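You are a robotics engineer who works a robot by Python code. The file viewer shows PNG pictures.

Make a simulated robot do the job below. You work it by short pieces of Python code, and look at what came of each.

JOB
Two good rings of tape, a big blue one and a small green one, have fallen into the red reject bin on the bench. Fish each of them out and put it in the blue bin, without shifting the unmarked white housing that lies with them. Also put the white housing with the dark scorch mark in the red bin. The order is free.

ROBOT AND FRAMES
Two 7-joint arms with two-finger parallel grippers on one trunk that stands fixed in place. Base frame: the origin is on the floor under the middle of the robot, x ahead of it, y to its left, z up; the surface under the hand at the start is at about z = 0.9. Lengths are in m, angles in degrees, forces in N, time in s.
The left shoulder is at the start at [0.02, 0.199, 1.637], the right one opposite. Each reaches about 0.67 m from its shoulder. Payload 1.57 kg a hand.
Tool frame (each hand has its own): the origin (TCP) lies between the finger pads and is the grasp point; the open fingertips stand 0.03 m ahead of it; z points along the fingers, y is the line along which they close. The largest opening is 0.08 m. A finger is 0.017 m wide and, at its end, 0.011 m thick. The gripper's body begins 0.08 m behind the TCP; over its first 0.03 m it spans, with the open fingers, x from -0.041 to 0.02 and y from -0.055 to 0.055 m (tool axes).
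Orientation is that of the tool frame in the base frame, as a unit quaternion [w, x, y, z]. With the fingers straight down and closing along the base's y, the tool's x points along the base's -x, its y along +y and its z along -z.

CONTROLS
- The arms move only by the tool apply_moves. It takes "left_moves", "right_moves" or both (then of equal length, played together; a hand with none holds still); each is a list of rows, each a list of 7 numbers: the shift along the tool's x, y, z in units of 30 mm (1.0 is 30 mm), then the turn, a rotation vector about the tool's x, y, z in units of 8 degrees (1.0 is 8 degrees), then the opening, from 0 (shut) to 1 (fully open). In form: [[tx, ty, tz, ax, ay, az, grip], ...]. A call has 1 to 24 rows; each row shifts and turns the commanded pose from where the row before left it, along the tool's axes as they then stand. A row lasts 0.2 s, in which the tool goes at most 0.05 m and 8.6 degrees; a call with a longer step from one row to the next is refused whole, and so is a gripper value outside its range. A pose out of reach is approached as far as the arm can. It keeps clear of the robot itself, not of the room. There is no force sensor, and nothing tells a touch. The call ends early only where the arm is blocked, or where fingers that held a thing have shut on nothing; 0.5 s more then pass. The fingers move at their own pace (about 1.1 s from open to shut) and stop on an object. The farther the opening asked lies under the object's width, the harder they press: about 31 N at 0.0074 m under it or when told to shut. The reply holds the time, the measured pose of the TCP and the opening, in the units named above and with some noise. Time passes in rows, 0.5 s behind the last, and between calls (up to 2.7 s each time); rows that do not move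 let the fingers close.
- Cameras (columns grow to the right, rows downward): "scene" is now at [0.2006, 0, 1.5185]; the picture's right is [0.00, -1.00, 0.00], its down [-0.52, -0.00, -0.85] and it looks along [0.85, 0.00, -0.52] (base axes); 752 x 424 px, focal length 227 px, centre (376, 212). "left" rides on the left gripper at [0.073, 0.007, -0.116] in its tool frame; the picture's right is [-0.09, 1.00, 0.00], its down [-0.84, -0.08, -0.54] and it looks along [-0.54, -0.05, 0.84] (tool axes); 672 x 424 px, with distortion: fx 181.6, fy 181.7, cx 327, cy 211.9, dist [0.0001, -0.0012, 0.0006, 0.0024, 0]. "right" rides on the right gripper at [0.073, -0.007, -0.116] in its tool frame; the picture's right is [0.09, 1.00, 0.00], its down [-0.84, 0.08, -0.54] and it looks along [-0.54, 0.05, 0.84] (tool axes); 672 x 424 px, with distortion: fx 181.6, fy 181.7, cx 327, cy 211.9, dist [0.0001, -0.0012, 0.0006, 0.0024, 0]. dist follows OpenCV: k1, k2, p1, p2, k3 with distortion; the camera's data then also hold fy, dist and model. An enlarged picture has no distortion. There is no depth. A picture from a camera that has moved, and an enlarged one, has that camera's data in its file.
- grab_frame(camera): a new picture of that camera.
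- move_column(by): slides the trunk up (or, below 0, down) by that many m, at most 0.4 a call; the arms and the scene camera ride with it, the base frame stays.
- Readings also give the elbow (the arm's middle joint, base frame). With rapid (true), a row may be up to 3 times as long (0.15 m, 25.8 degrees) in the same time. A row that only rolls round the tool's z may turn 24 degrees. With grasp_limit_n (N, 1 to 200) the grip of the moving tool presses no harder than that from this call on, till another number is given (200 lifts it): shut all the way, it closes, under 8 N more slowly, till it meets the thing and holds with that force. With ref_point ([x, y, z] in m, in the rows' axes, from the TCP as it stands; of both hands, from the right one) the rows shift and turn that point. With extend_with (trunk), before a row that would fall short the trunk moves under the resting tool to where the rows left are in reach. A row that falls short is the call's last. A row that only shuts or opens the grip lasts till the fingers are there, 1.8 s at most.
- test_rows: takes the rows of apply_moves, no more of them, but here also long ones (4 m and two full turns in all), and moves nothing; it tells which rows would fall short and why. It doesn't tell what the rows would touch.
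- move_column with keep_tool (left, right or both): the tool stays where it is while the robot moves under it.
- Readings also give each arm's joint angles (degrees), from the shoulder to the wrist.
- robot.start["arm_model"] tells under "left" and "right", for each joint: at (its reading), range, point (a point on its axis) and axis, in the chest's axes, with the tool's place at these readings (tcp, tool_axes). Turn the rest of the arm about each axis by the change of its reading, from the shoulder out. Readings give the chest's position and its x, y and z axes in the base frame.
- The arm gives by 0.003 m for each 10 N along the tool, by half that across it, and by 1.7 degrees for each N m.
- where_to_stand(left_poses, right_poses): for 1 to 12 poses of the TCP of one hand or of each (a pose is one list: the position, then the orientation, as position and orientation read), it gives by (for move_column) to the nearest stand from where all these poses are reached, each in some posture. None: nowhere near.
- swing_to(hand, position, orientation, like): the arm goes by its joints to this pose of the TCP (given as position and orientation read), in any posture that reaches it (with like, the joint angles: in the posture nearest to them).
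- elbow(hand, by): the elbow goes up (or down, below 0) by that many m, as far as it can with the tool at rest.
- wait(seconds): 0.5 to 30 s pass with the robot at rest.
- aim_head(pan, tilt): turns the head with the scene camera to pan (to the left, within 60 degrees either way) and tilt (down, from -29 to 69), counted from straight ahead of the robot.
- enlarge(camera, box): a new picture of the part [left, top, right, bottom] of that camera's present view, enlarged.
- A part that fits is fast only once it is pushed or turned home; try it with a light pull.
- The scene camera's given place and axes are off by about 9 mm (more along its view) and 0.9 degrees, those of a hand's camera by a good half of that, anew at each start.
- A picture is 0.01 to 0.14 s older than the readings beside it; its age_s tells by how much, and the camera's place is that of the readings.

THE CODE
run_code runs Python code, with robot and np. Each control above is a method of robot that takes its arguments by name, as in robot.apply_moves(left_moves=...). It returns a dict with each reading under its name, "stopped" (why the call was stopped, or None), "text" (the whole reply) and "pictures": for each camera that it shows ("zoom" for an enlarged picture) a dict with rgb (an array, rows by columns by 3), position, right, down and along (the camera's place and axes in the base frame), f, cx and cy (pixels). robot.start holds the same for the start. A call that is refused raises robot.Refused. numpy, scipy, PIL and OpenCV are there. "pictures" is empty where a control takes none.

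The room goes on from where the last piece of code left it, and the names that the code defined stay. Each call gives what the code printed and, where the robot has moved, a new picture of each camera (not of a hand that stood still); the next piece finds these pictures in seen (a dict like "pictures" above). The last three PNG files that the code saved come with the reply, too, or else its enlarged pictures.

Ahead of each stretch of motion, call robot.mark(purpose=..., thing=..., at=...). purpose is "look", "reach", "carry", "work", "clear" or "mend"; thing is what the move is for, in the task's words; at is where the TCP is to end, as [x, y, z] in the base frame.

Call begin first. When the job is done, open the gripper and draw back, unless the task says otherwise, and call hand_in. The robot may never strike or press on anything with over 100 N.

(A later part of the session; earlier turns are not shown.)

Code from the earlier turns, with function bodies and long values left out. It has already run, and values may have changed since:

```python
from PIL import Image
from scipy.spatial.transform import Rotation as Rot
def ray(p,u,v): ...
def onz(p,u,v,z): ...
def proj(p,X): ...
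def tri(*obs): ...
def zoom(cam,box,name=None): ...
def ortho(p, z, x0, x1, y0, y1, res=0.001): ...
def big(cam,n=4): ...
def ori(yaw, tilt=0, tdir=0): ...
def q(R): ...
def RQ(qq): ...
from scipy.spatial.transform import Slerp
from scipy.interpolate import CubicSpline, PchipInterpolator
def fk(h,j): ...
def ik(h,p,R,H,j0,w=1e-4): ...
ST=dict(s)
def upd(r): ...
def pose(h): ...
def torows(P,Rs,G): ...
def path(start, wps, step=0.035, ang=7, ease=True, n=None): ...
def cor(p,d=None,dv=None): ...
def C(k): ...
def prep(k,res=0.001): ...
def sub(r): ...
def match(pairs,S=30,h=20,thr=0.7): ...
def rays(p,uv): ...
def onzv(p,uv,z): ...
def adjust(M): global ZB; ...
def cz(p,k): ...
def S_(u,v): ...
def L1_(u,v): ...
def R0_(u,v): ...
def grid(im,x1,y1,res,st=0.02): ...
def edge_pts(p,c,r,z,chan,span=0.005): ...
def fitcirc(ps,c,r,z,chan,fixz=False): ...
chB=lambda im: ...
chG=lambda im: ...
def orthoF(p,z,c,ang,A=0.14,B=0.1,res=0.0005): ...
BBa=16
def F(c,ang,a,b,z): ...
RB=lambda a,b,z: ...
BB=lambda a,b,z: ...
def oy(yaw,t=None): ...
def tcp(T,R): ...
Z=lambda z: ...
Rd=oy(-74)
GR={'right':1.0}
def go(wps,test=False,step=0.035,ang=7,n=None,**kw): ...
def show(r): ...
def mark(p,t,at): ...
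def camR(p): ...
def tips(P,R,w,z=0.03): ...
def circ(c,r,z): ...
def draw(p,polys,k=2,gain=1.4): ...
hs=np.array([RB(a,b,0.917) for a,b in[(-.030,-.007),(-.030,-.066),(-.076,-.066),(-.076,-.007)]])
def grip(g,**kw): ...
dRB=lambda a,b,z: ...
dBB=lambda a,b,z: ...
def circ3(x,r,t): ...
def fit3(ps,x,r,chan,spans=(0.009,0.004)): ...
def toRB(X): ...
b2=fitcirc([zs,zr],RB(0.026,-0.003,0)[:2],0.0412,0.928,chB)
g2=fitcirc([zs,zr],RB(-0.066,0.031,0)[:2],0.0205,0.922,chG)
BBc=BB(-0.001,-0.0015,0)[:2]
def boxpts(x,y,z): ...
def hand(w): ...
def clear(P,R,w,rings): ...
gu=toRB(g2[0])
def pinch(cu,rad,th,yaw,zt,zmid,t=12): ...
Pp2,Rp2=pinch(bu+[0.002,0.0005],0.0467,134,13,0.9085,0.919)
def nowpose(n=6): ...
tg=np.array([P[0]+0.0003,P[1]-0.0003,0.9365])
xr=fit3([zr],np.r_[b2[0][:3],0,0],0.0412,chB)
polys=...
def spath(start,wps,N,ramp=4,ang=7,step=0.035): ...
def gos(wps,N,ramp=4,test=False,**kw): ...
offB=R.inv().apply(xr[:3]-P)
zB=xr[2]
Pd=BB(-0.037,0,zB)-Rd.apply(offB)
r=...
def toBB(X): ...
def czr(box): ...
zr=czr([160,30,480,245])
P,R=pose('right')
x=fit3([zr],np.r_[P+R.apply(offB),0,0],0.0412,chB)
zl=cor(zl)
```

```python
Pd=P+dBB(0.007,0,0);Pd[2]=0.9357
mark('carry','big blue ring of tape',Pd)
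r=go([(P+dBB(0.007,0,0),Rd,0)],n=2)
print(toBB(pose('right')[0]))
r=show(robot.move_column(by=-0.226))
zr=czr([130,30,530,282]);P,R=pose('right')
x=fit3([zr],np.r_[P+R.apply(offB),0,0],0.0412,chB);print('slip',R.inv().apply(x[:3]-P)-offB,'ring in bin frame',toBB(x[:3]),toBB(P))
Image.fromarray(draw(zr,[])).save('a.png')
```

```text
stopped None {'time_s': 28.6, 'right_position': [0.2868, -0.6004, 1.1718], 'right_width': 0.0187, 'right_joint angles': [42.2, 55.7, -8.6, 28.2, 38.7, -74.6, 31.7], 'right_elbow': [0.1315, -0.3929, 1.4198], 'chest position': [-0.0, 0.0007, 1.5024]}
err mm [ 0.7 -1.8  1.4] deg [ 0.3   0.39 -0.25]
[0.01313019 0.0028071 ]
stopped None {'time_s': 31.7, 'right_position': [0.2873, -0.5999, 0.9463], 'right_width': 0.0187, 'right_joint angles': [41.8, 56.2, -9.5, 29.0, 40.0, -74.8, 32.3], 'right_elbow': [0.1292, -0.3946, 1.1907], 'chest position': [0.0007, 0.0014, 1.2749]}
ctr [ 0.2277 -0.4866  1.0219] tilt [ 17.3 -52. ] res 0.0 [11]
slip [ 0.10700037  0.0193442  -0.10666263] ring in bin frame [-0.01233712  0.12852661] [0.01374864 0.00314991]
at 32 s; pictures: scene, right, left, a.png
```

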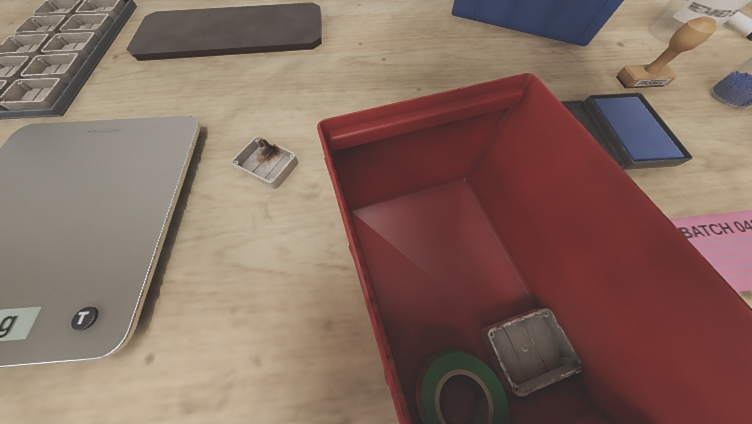

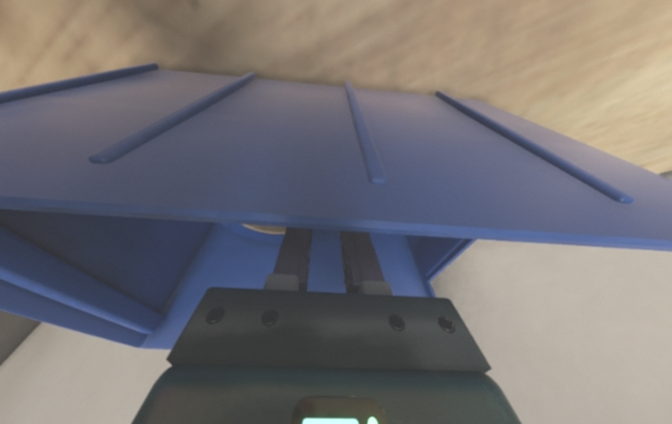

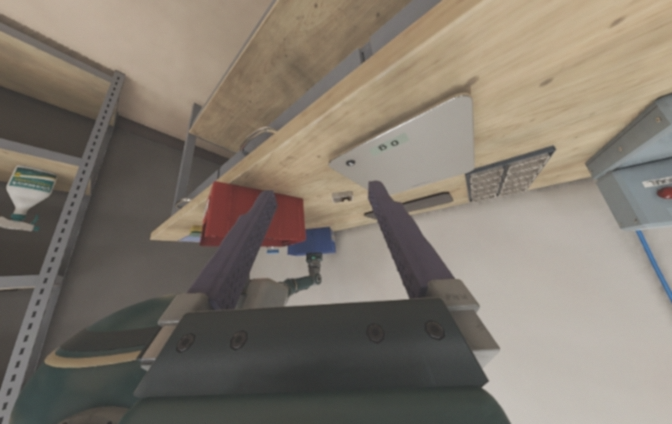

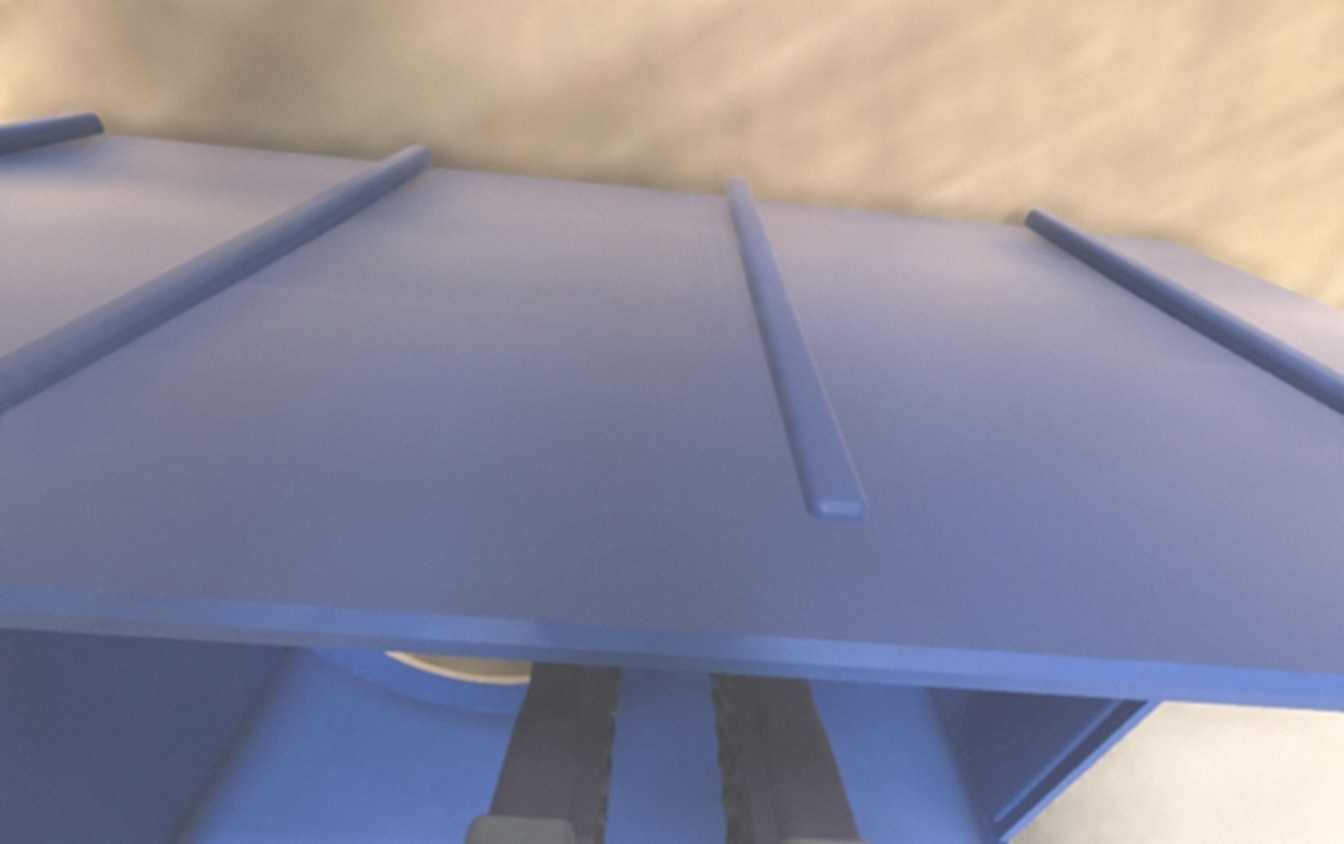

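```python
zsh=zoom('scene',[200,120,340,199]);zsh['cam']='scene';zsh=cor(zsh)
tg=P+dBB(-0.009,-0.001,0);tg[2]=0.9358
mark('carry','big blue ring of tape',tg)
r=go([(tg,Rd,0)],n=3)
if r and not r['stopped']:
    mark('clear','big blue ring of tape',tg+Z(0.226))
    grip(0.38)
    show(robot.move_column(by=0.226))
    zr=czr([190,20,450,184]);Image.fromarray((orthoF(zr,0.929,BBc,BBa,res=0.0004)*1.3).clip(0,255).astype(np.uint8)).save('a.png')
    zs=zoom('scene',[330,245,540,385]);zs['cam']='scene';zs=cor(zs)
    g3=fitcirc([zs],g2[0][:2],0.0205,0.9234,chG,True);print(g3,toRB(g3[0]))
    for ph in(10,0,-10,-20):
        P_,R_=pinch(gu,0.0232,ph,59+ph,0.9075,0.916);print(ph,P_.round(4),clear(P_,R_,0.030,{}))
```

```text
stopped None {'time_s': 32.8, 'right_position': [0.279, -0.6024, 0.9361], 'right_width': 0.0187, 'right_joint angles': [37.3, 56.7, -7.7, 30.5, 41.9, -73.0, 31.7], 'right_elbow': [0.1232, -0.396, 1.1842], 'chest position': [0.0007, 0.0013, 1.2749]}
err mm [0.1 0.9 0.3] deg [-0.05 -0.02  0.19]
stopped None {'time_s': 33.6, 'right_position': [0.2791, -0.6025, 0.9362], 'right_width': 0.0307, 'right_joint angles': [37.3, 56.7, -7.7, 30.5, 41.9, -73.0, 31.7], 'right_elbow': [0.1232, -0.396, 1.1842], 'chest position': [0.0007, 0.0013, 1.2749]}
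stopped None {'time_s': 37.1, 'right_position': [0.2777, -0.603, 1.1608], 'right_width': 0.0307, 'right_joint angles': [37.6, 56.7, -8.6, 30.0, 42.4, -72.5, 31.6], 'right_elbow': [0.1234, -0.4, 1.4129], 'chest position': [0.0004, 0.0002, 1.5015]}
(array([ 0.061 , -0.0444,  0.9234,  0.0205]), np.float64(6e-05), [72]) [-0.06565288  0.03218306]
10 [ 0.0809 -0.0569  0.9368] {'side': np.float64(0.0108), 'end': np.float64(0.0229), 'lowest': np.float64(0.9057)}
0 [ 0.0784 -0.0601  0.9368] {'side': np.float64(0.0189), 'end': np.float64(0.0224), 'lowest': np.float64(0.9057)}
-10 [ 0.0754 -0.063   0.9368] {'side': np.float64(0.0189), 'end': np.float64(0.0151), 'lowest': np.float64(0.9057)}
-20 [ 0.072  -0.0652  0.9368] {'side': np.float64(0.0194), 'end': np.float64(0.0085), 'lowest': np.float64(0.9057)}
at 37 s; pictures: scene, right, left, a.png
```

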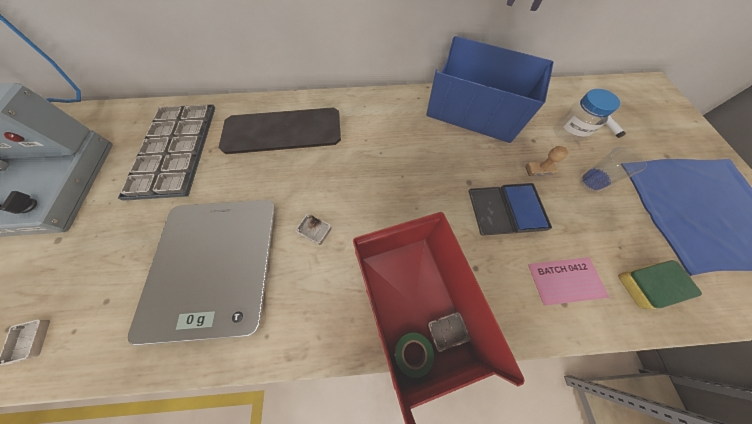

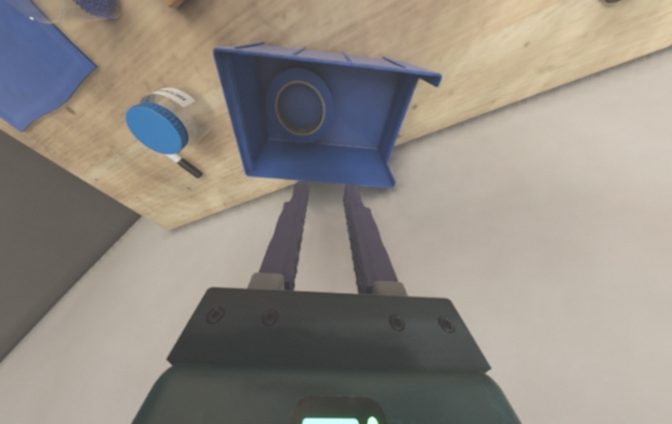

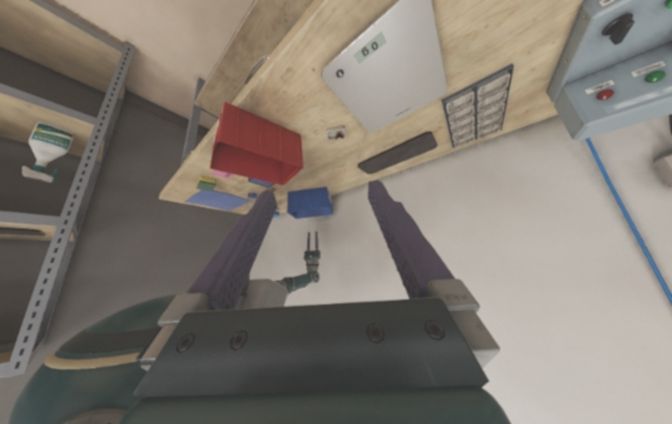

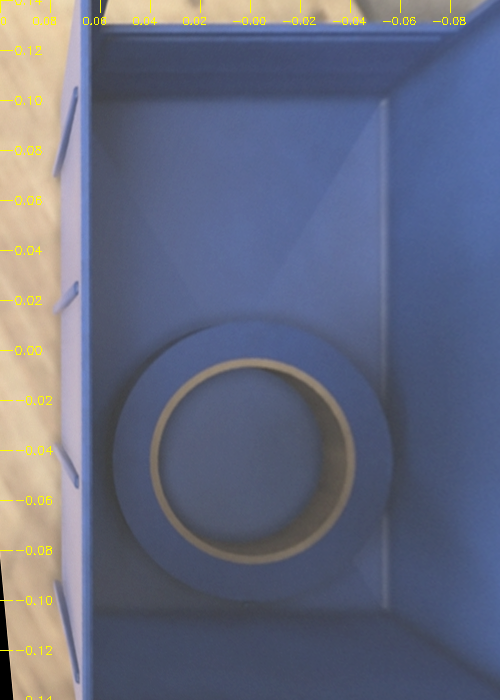

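```python
Pg,Rg=pinch(gu,0.0232,0,59,0.9075,0.916)
mark('reach','small green ring of tape',Pg)
r=gos([(np.array([0.22,-0.27,1.105]),oy(-2),0.38),(Pg+Z(0.135),Rg,0.38),(Pg+Z(0.04),Rg,0.38)],24,ramp=2)
zr=czr([252,110,432,223]);P,R=pose('right');zs=zoom('scene',[350,280,510,385]);zs['cam']='scene';zs=cor(zs)
polys=[(t,(255,255,0)) for t in tips(P,R,0.031)]+[(t,(0,255,255)) for t in tips(Pg,Rg,0.031)]+[(circ(g2[0],.0205,.923),(255,255,255)),(hs,(255,0,255))]
Image.fromarray(draw(zr,polys)).save('a.png');Image.fromarray(draw(zs,polys,gain=1.8)).save('b.png')
print(nowpose(1)[0]);gg=fitcirc([zr],g2[0][:2],0.0205,0.923,chG,True);print(gg,toRB(gg[0]))
```

```text
stopped None {'time_s': 42.3, 'right_position': [0.0808, -0.0593, 0.9759], 'right_width': 0.0307, 'right_joint angles': [-12.1, 25.8, -65.0, 99.2, -2.6, -59.1, 9.8], 'right_elbow': [-0.0137, -0.2824, 1.2773], 'chest position': [0.0004, 0.0002, 1.5012]}
err mm [ 2.4  0.8 -0.9] deg [ 0.06  0.04 -0.09]
[ 0.08158079 -0.05910567  0.975336  ]
(array([ 0.0619, -0.0445,  0.923 ,  0.0205]), np.float64(5e-05), [65]) [-0.06482993  0.03256088]
at 42 s; pictures: scene, right, a.png, b.png
```

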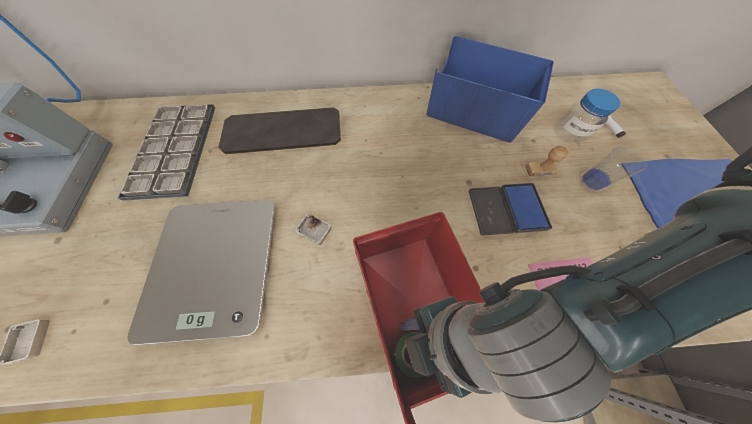

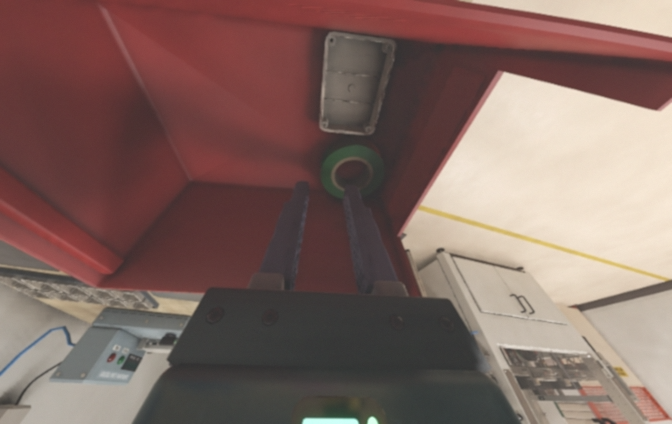

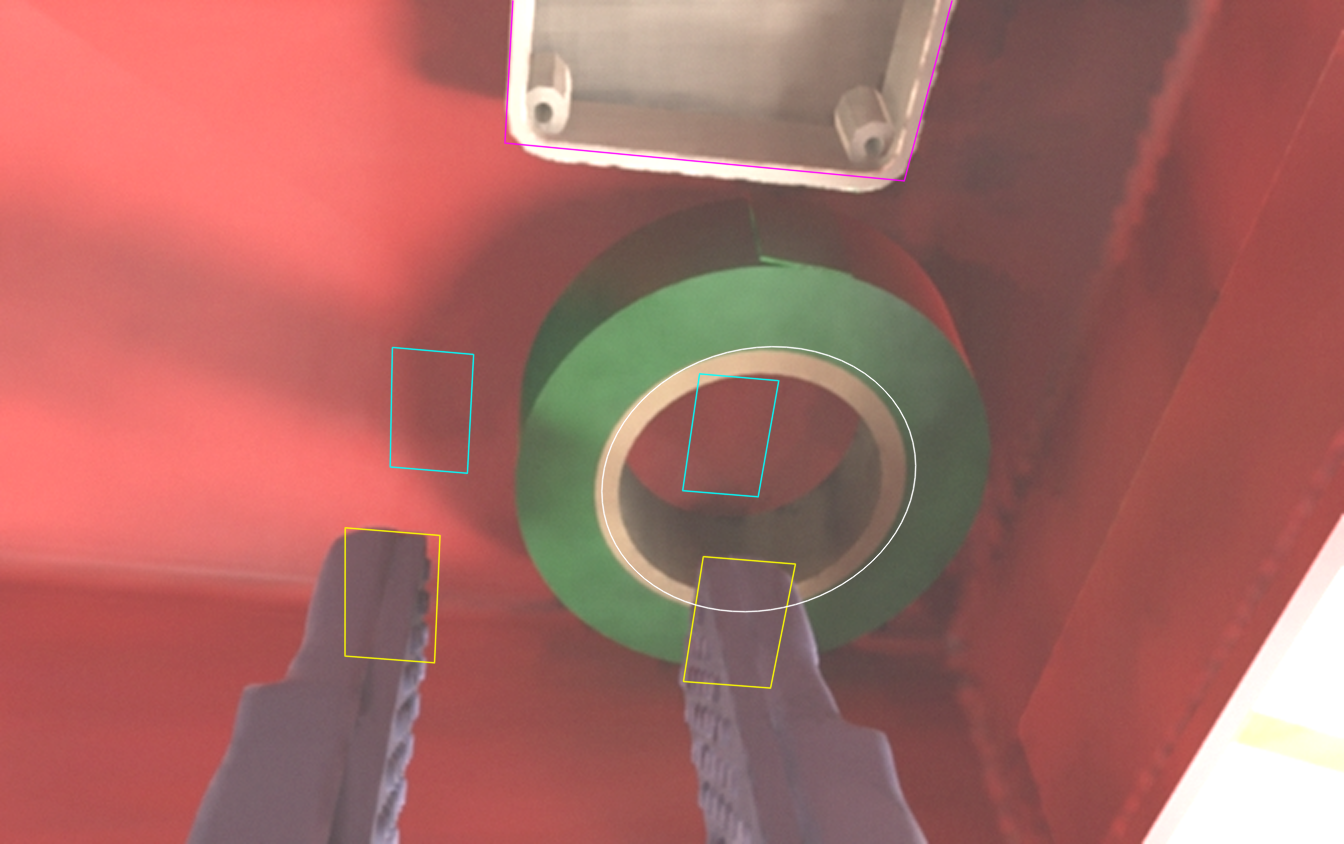

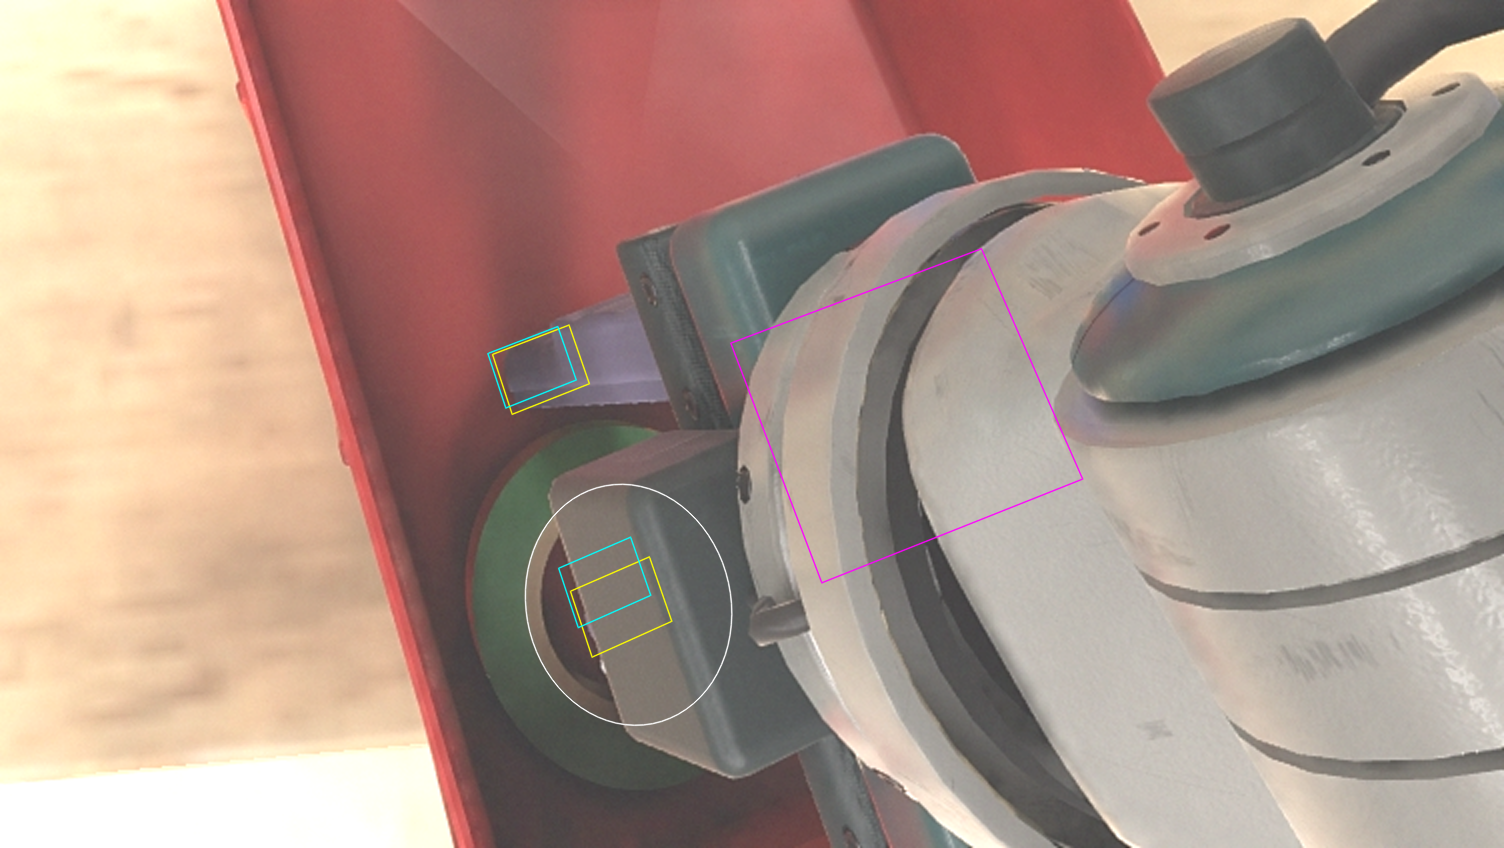

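```python
tg=Pg+[0.0004,0.0003,0.0002]
mark('reach','small green ring of tape',tg)
r=go([(tg,Rg,0.38)],n=3)
if not r['stopped']: grip(0.0)
zr=czr([252,110,432,223]);P,R=pose('right');Pgrasp=(P,R)
zs=zoom('scene',[350,280,510,385]);zs['cam']='scene';zs=cor(zs)
polys=[(t,(255,255,0)) for t in tips(P,R,ST['right_width'])]+[(circ(g2[0],.0205,.923),(255,255,255)),(hs,(255,0,255))]
Image.fromarray(draw(zr,polys)).save('a.png');Image.fromarray(draw(zs,polys,gain=1.8)).save('b.png')
try: xr=fit3([zr],np.r_[g2[0][:3],0,0],0.0205,chG,spans=(0.005,0.003));print(toRB(xr[:3]))
except Exception as e: print(e)
```

```text
stopped None {'time_s': 43.5, 'right_position': [0.0781, -0.0624, 0.935], 'right_width': 0.0307, 'right_joint angles': [-10.7, 21.6, -65.1, 84.5, -3.4, -48.9, 9.9], 'right_elbow': [-0.0107, -0.264, 1.2733], 'chest position': [0.0004, 0.0002, 1.5012]}
err mm [-0.7 -2.6 -2. ] deg [-0.04 -0.02 -0.1 ]
stopped None {'time_s': 44.4, 'right_position': [0.0781, -0.0624, 0.9351], 'right_width': 0.0145, 'right_joint angles': [-10.7, 21.6, -65.1, 84.6, -3.3, -48.9, 9.8], 'right_elbow': [-0.0107, -0.264, 1.2733], 'chest position': [0.0004, 0.0002, 1.5012]}
ctr [ 0.0609 -0.0485  0.9226] tilt [0.7 0.1] res 2e-05 [34]
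[-0.06360089  0.0285936 ]
at 44 s; pictures: scene, right, a.png, b.png
```

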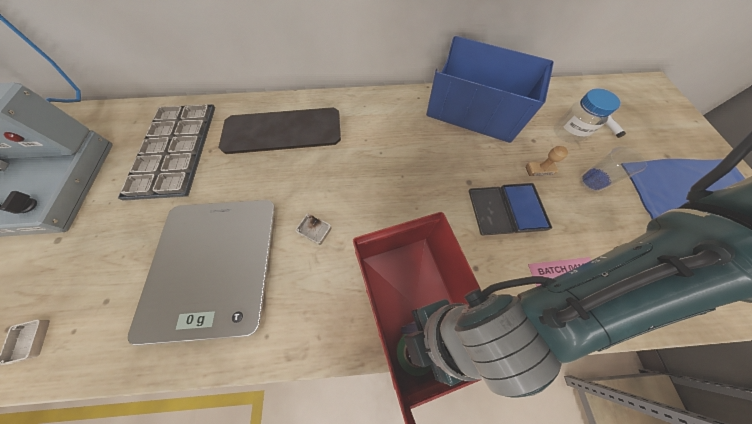

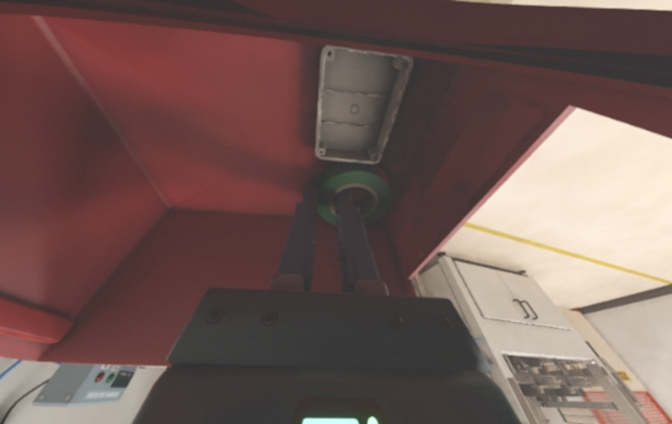

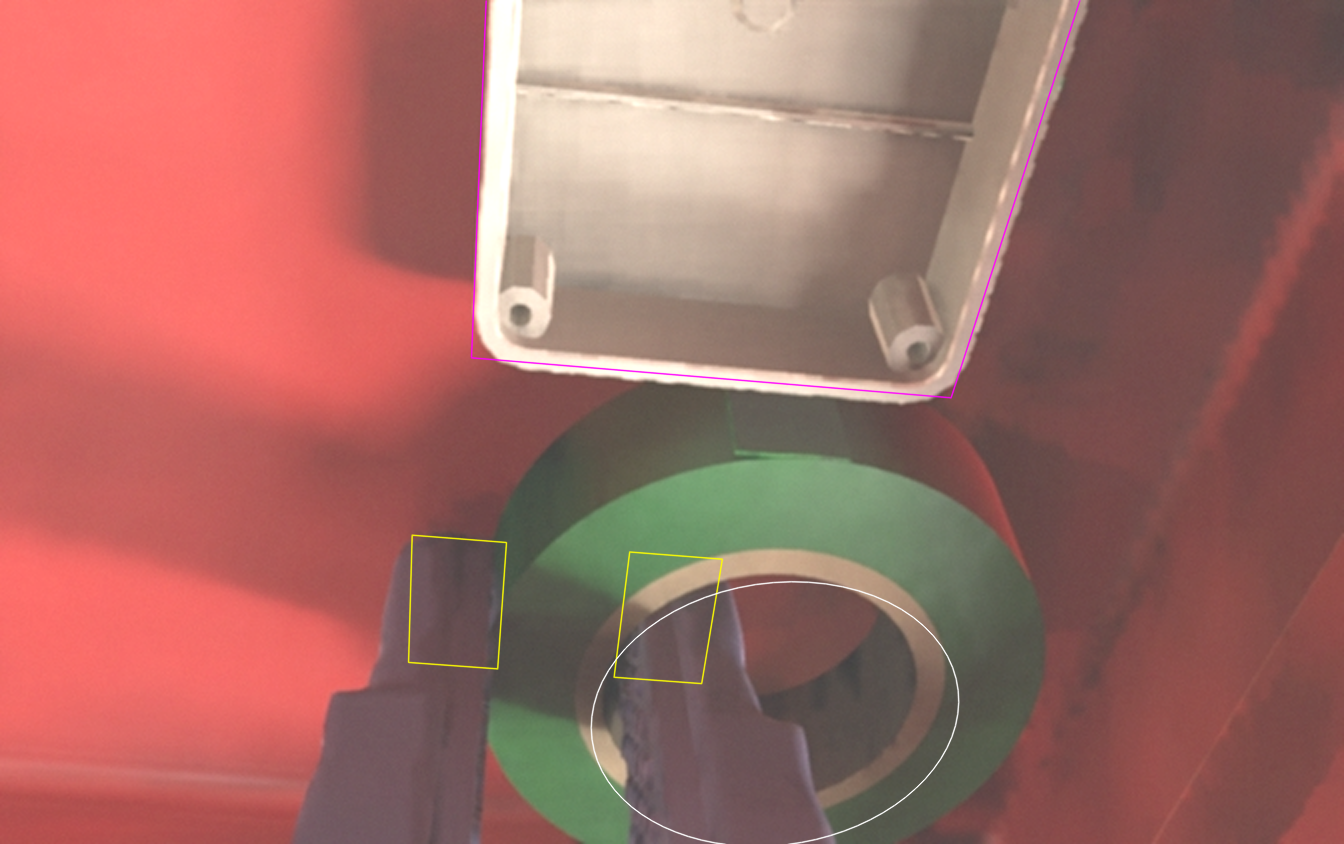

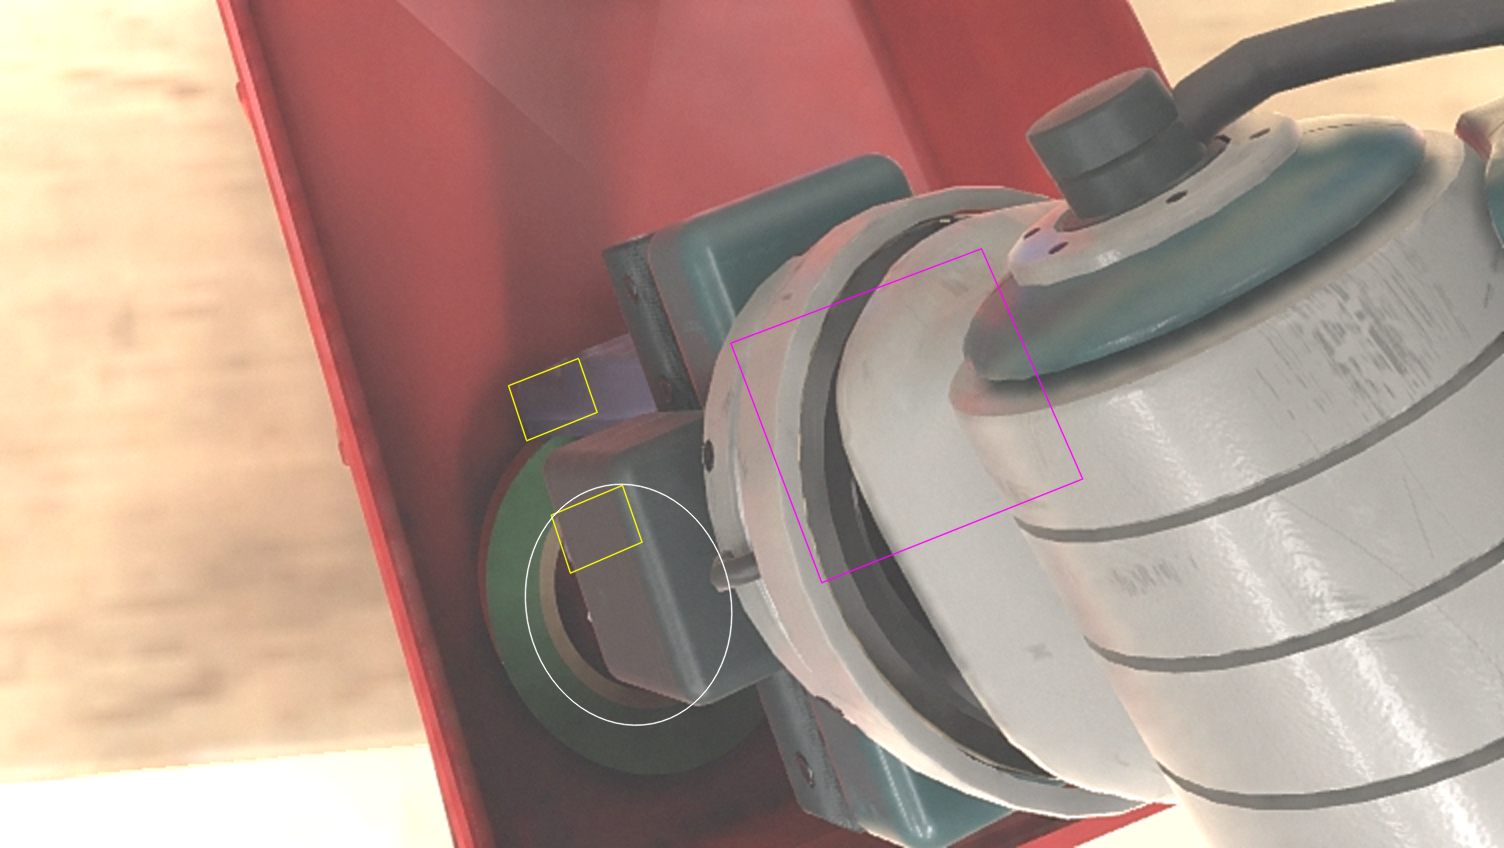

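```python
offG=R.inv().apply(xr[:3]-P);zG=P[2]
Pgd=BB(0.066,0.016,xr[2])-Rd.apply(offG);print(offG,Pgd)
mark('carry','small green ring of tape',Pgd)
r=gos([(P+dRB(0.003,0.003,0.018),Rg,0),(P+dRB(0.03,0.003,0.07),Rg,0),(P+dRB(0.07,0.0,0.148),Rg,0)],9,ramp=2.5)
if r and not r['stopped']:
    zr=czr([252,110,432,243]);P,R=pose('right')
    x=fit3([zr],np.r_[P+R.apply(offG),0,0],0.0205,chG,spans=(0.005,0.003));sl=R.inv().apply(x[:3]-P)-offG;print('slip',sl)
    if np.linalg.norm(sl)<0.003 and np.degrees(abs(x[3:]).max())<4:
        r=gos([(np.array([0.245,-0.26,1.11]),oy(-5),0),(Pgd+Z(0.235),Rd,0)],24,ramp=5)
        zr=czr([160,10,480,235]);P,R=pose('right')
        x=fit3([zr],np.r_[P+R.apply(offG),0,0],0.0205,chG,spans=(0.005,0.003));print('slip',R.inv().apply(x[:3]-P)-offG,'ring in bin frame',toBB(x[:3]),toBB(P))
        Image.fromarray(np.hstack([orthoF(zr,z,BBc,BBa,res=0.0004) for z in(1.023,0.929,0.905)])).save('a.png')
```

```text
[-0.00035904  0.02187732  0.01285217] [ 0.3121221  -0.57626929  0.93510034]
stopped None {'time_s': 46.6, 'right_position': [0.1382, -0.0957, 1.0854], 'right_width': 0.0145, 'right_joint angles': [-4.6, 39.0, -57.7, 130.5, 14.2, -82.0, 6.6], 'right_elbow': [0.0188, -0.3327, 1.3031], 'chest position': [0.0004, 0.0002, 1.5014]}
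err mm [0.1 2.8 2.3] deg [-0.11  0.07  0.  ]
ctr [ 0.1206 -0.0814  1.0723] tilt [ 0.2 -0.7] res 2e-05 [24]
slip [-0.00011266  0.00055314  0.00059327]
stopped None {'time_s': 51.9, 'right_position': [0.313, -0.5758, 1.1723], 'right_width': 0.0144, 'right_joint angles': [41.4, 52.9, -8.7, 34.5, 36.6, -77.0, 37.6], 'right_elbow': [0.1382, -0.3885, 1.4115], 'chest position': [0.0004, 0.0002, 1.5014]}
err mm [0.9 0.5 2.2] deg [-0.03 -0.2   0.05]
ctr [ 0.3119 -0.5342  1.1813] tilt [ 53.6 -40.7] res 0.0 [4]
slip [ 0.0378931  -0.0114479  -0.03002866] ring in bin frame [0.0554621  0.05953929] [0.04509592 0.01923244]
at 52 s; pictures: scene, right, a.png
```

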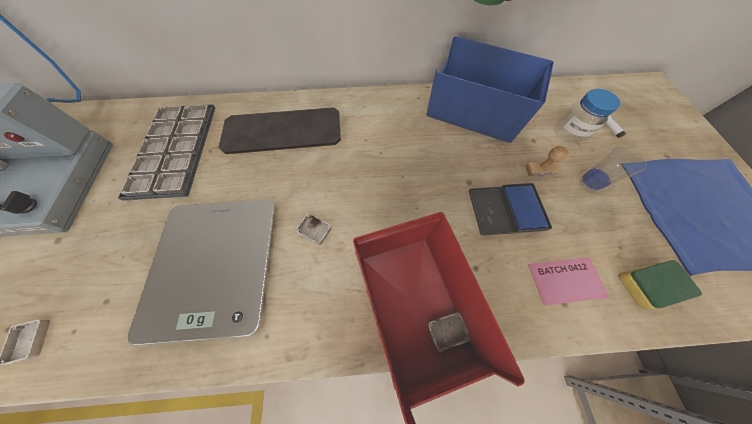

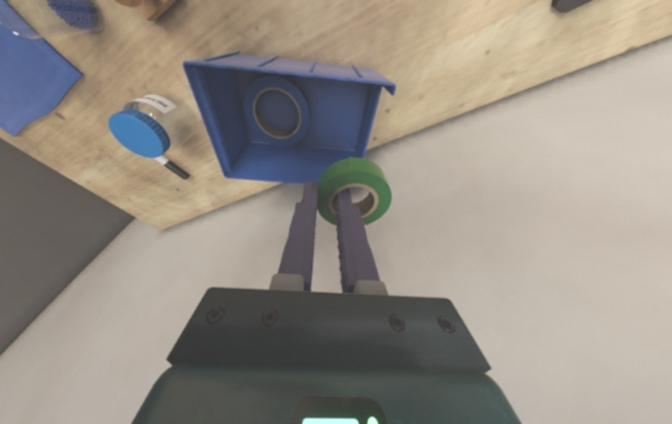

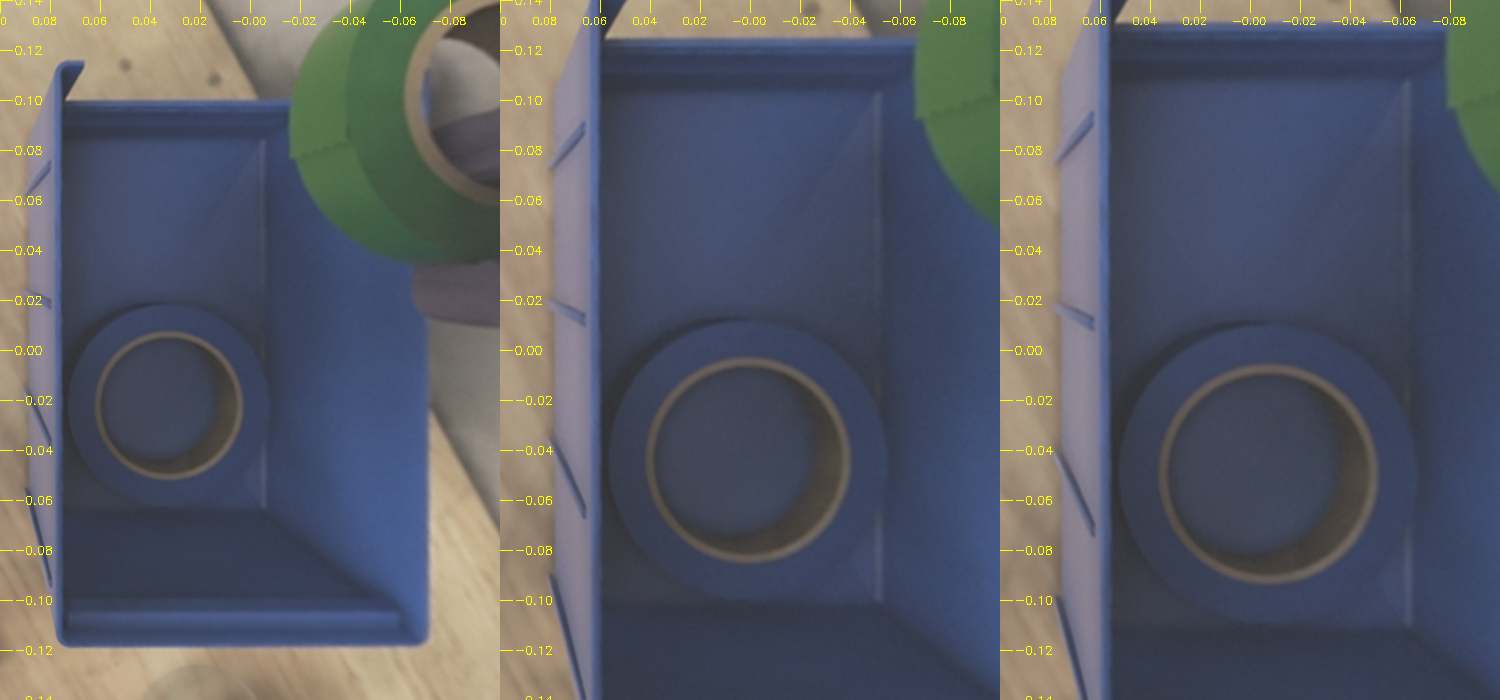

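```python
mark('carry','small green ring of tape',P-Z(0.2355))
r=show(robot.move_column(by=-0.2355))
P,R=pose('right')
if not r['stopped'] and P[2]<0.9385:
    mark('clear','small green ring of tape',P+Z(0.2))
    grip(0.35)
a=[grid(ortho(p,0.9135,0.30,0.40,-0.136,-0.036,0.0002),0.40,-0.036,0.0002,0.01) for p in(C('L0'),C('S2'),zsh)]
Image.fromarray(np.hstack(a)).save('a.png')
Hn=ST['chest position'][2];hc=np.array([0.3487,-0.0858,0])
for H1 in(1.44,1.46,1.48):
  for t in(12,):
    for yw in(13,59):
        d=Z(Hn-H1);Rh=oy(13,t);Ph=tcp(hc+Z(0.9035),Rh);Rr=oy(yw,t);Pr=tcp(RB(0.05,0.005,0.908),Rr)
        W=[pose('right'),(Ph+Z(.08)+d,Rh),(Ph+d,Rh),(Ph+Z(.13)+d,Rh),(Pr+Z(.135)+d,Rr),(Pr+d,Rr),(Pr+Z(.135)+d,Rr)]
        print(H1,t,yw,robot.test_rows(right_moves=torows([w[0] for w in W],[w[1] for w in W],[.6]*len(W)))['text'])
```

```text
stopped None {'time_s': 55.5, 'right_position': [0.3129, -0.5758, 0.9366], 'right_width': 0.0144, 'right_joint angles': [40.9, 53.1, -9.1, 35.3, 37.2, -77.2, 38.2], 'right_elbow': [0.1358, -0.3874, 1.1715], 'chest position': [0.0006, -0.0008, 1.2673]}
stopped None {'time_s': 56.0, 'right_position': [0.313, -0.5757, 0.9362], 'right_width': 0.0288, 'right_joint angles': [41.0, 53.0, -9.2, 34.9, 37.1, -77.0, 38.0], 'right_elbow': [0.1367, -0.3869, 1.1745], 'chest position': [0.0006, -0.0008, 1.2677]}
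1.44 12 13 right hand would fall short: row 4, 6 (row 4: joint 4 at its end (1 is at the shoulder); short by 0.014 m and 0.0 degrees; the last pose is in reach with the trunk moved by 0.05 m; with extend_with the robot looks for a place from which the rows are in reach)
1.44 12 59 right hand would fall short: row 4, 6 (row 4: joint 4 at its end (1 is at the shoulder); short by 0.006 m and 1.0 degrees; the last pose is in reach with the trunk moved by 0.05 m; with extend_with the robot looks for a place from which the rows are in reach)
1.46 12 13 every row is in reach
1.46 12 59 every row is in reach
1.48 12 13 every row is in reach
1.48 12 59 every row is in reach
at 56 s; pictures: scene, right, left, a.png
```

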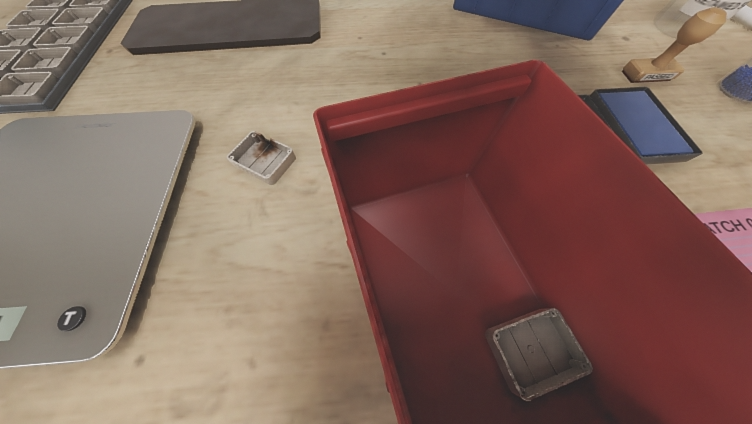

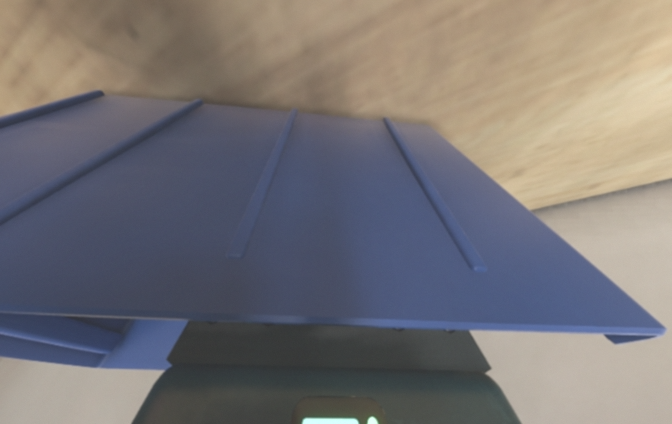

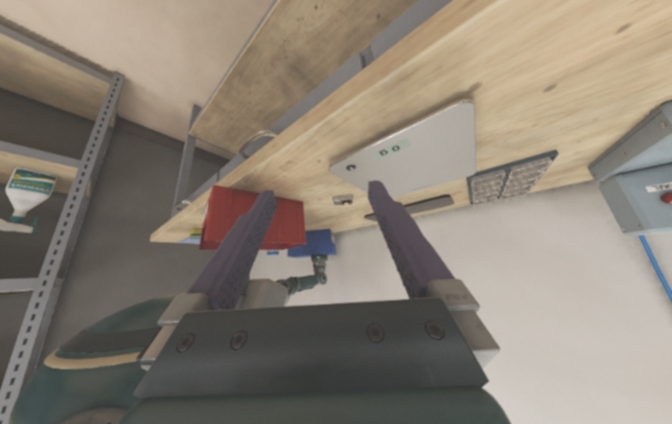

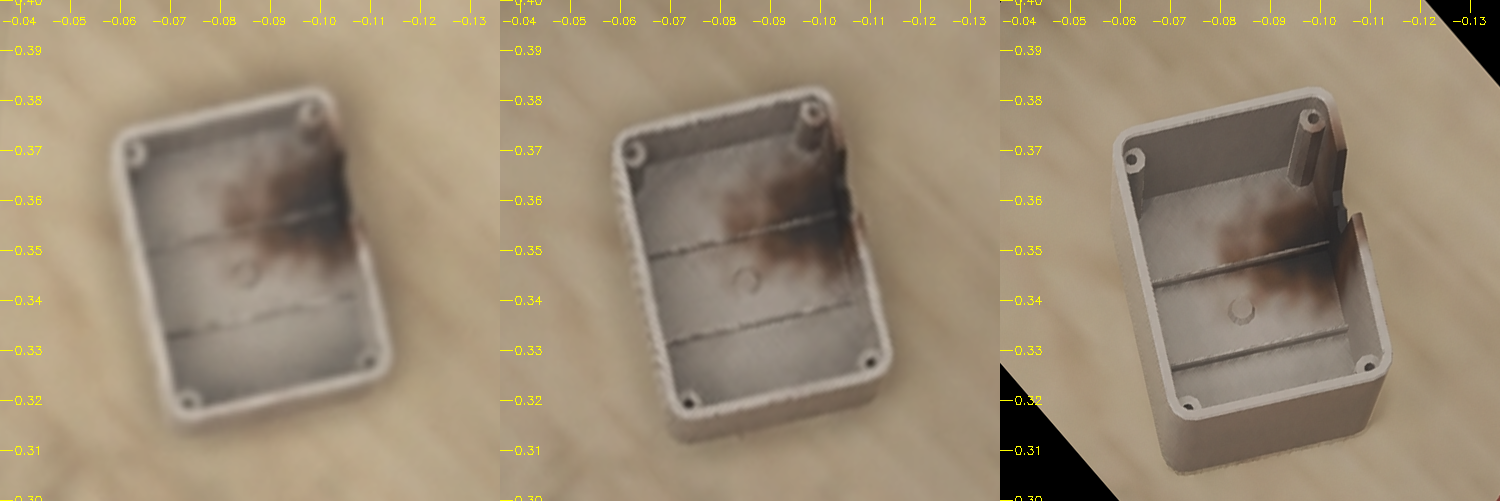

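```python
H1=1.457;d=Z(Hn-H1);Rh=oy(12.7,7);Ph=tcp(F(hc,12.7,-0.003,0,0.904),Rh);Rr=oy(45,7);Pr=tcp(RB(0.045,0.01,0.909),Rr)
W=[pose('right'),(Ph+Z(.08)+d,Rh),(Ph+d,Rh),(Ph+Z(.135)+d,Rh),(Pr+Z(.135)+d,Rr),(Pr+d,Rr),(Pr+Z(.135)+d,Rr)]
t=robot.test_rows(right_moves=torows([w[0] for w in W],[w[1] for w in W],[.6]*len(W)))['text'];print(t,clear(Pr,Rr,0.06,{}))
if 'every row' in t:
    show(robot.move_column(by=H1-Hn))
    zr=czr([170,20,450,196]);Image.fromarray(draw(zr,[],gain=1.2)).save('c.png')
    mark('reach','white housing with the dark scorch mark',Ph)
    r=gos([(np.array([0.33,-0.40,1.105]),oy(-42,10),0.55),(Ph+[0,-0.012,0.085],Rh,0.82),(Ph+Z(0.04),Rh,0.82)],18,ramp=2)
    zr=czr([232,90,432,216]);P,R=pose('right')
    ho=np.array([F(hc,12.7,a,b,0.9135) for a,b in[(.03,.023),(.03,-.023),(-.03,-.023),(-.03,.023)]])
    polys=[(t,(255,255,0)) for t in tips(P,R,ST['right_width'])]+[(t,(0,255,255)) for t in tips(Ph,Rh,0.066)]+[(ho,(255,0,255))]
    Image.fromarray(draw(zr,polys,gain=1.1)).save('a.png');print(nowpose(1)[0])
```

```text
every row is in reach {'side': np.float64(0.0275), 'end': np.float64(0.0135), 'lowest': np.float64(0.908)}
stopped None {'time_s': 58.8, 'right_position': [0.314, -0.5764, 1.1239], 'right_width': 0.0288, 'right_joint angles': [41.3, 52.8, -9.1, 34.4, 36.9, -76.7, 37.8], 'right_elbow': [0.1387, -0.3856, 1.3623], 'chest position': [0.0001, 0.0009, 1.4554]}
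stopped None {'time_s': 62.8, 'right_position': [0.3395, -0.0861, 0.9721], 'right_width': 0.0646, 'right_joint angles': [27.0, 8.7, -49.8, 64.6, 23.1, -72.0, 27.2], 'right_elbow': [0.1429, -0.2156, 1.2491], 'chest position': [0.0001, 0.0009, 1.4554]}
err mm [-2.7  1.2 -1.7] deg [-0.1   0.18 -0.05]
[ 0.33880995 -0.08624101  0.97165992]
at 63 s; pictures: scene, right, left, c.png, a.png
```

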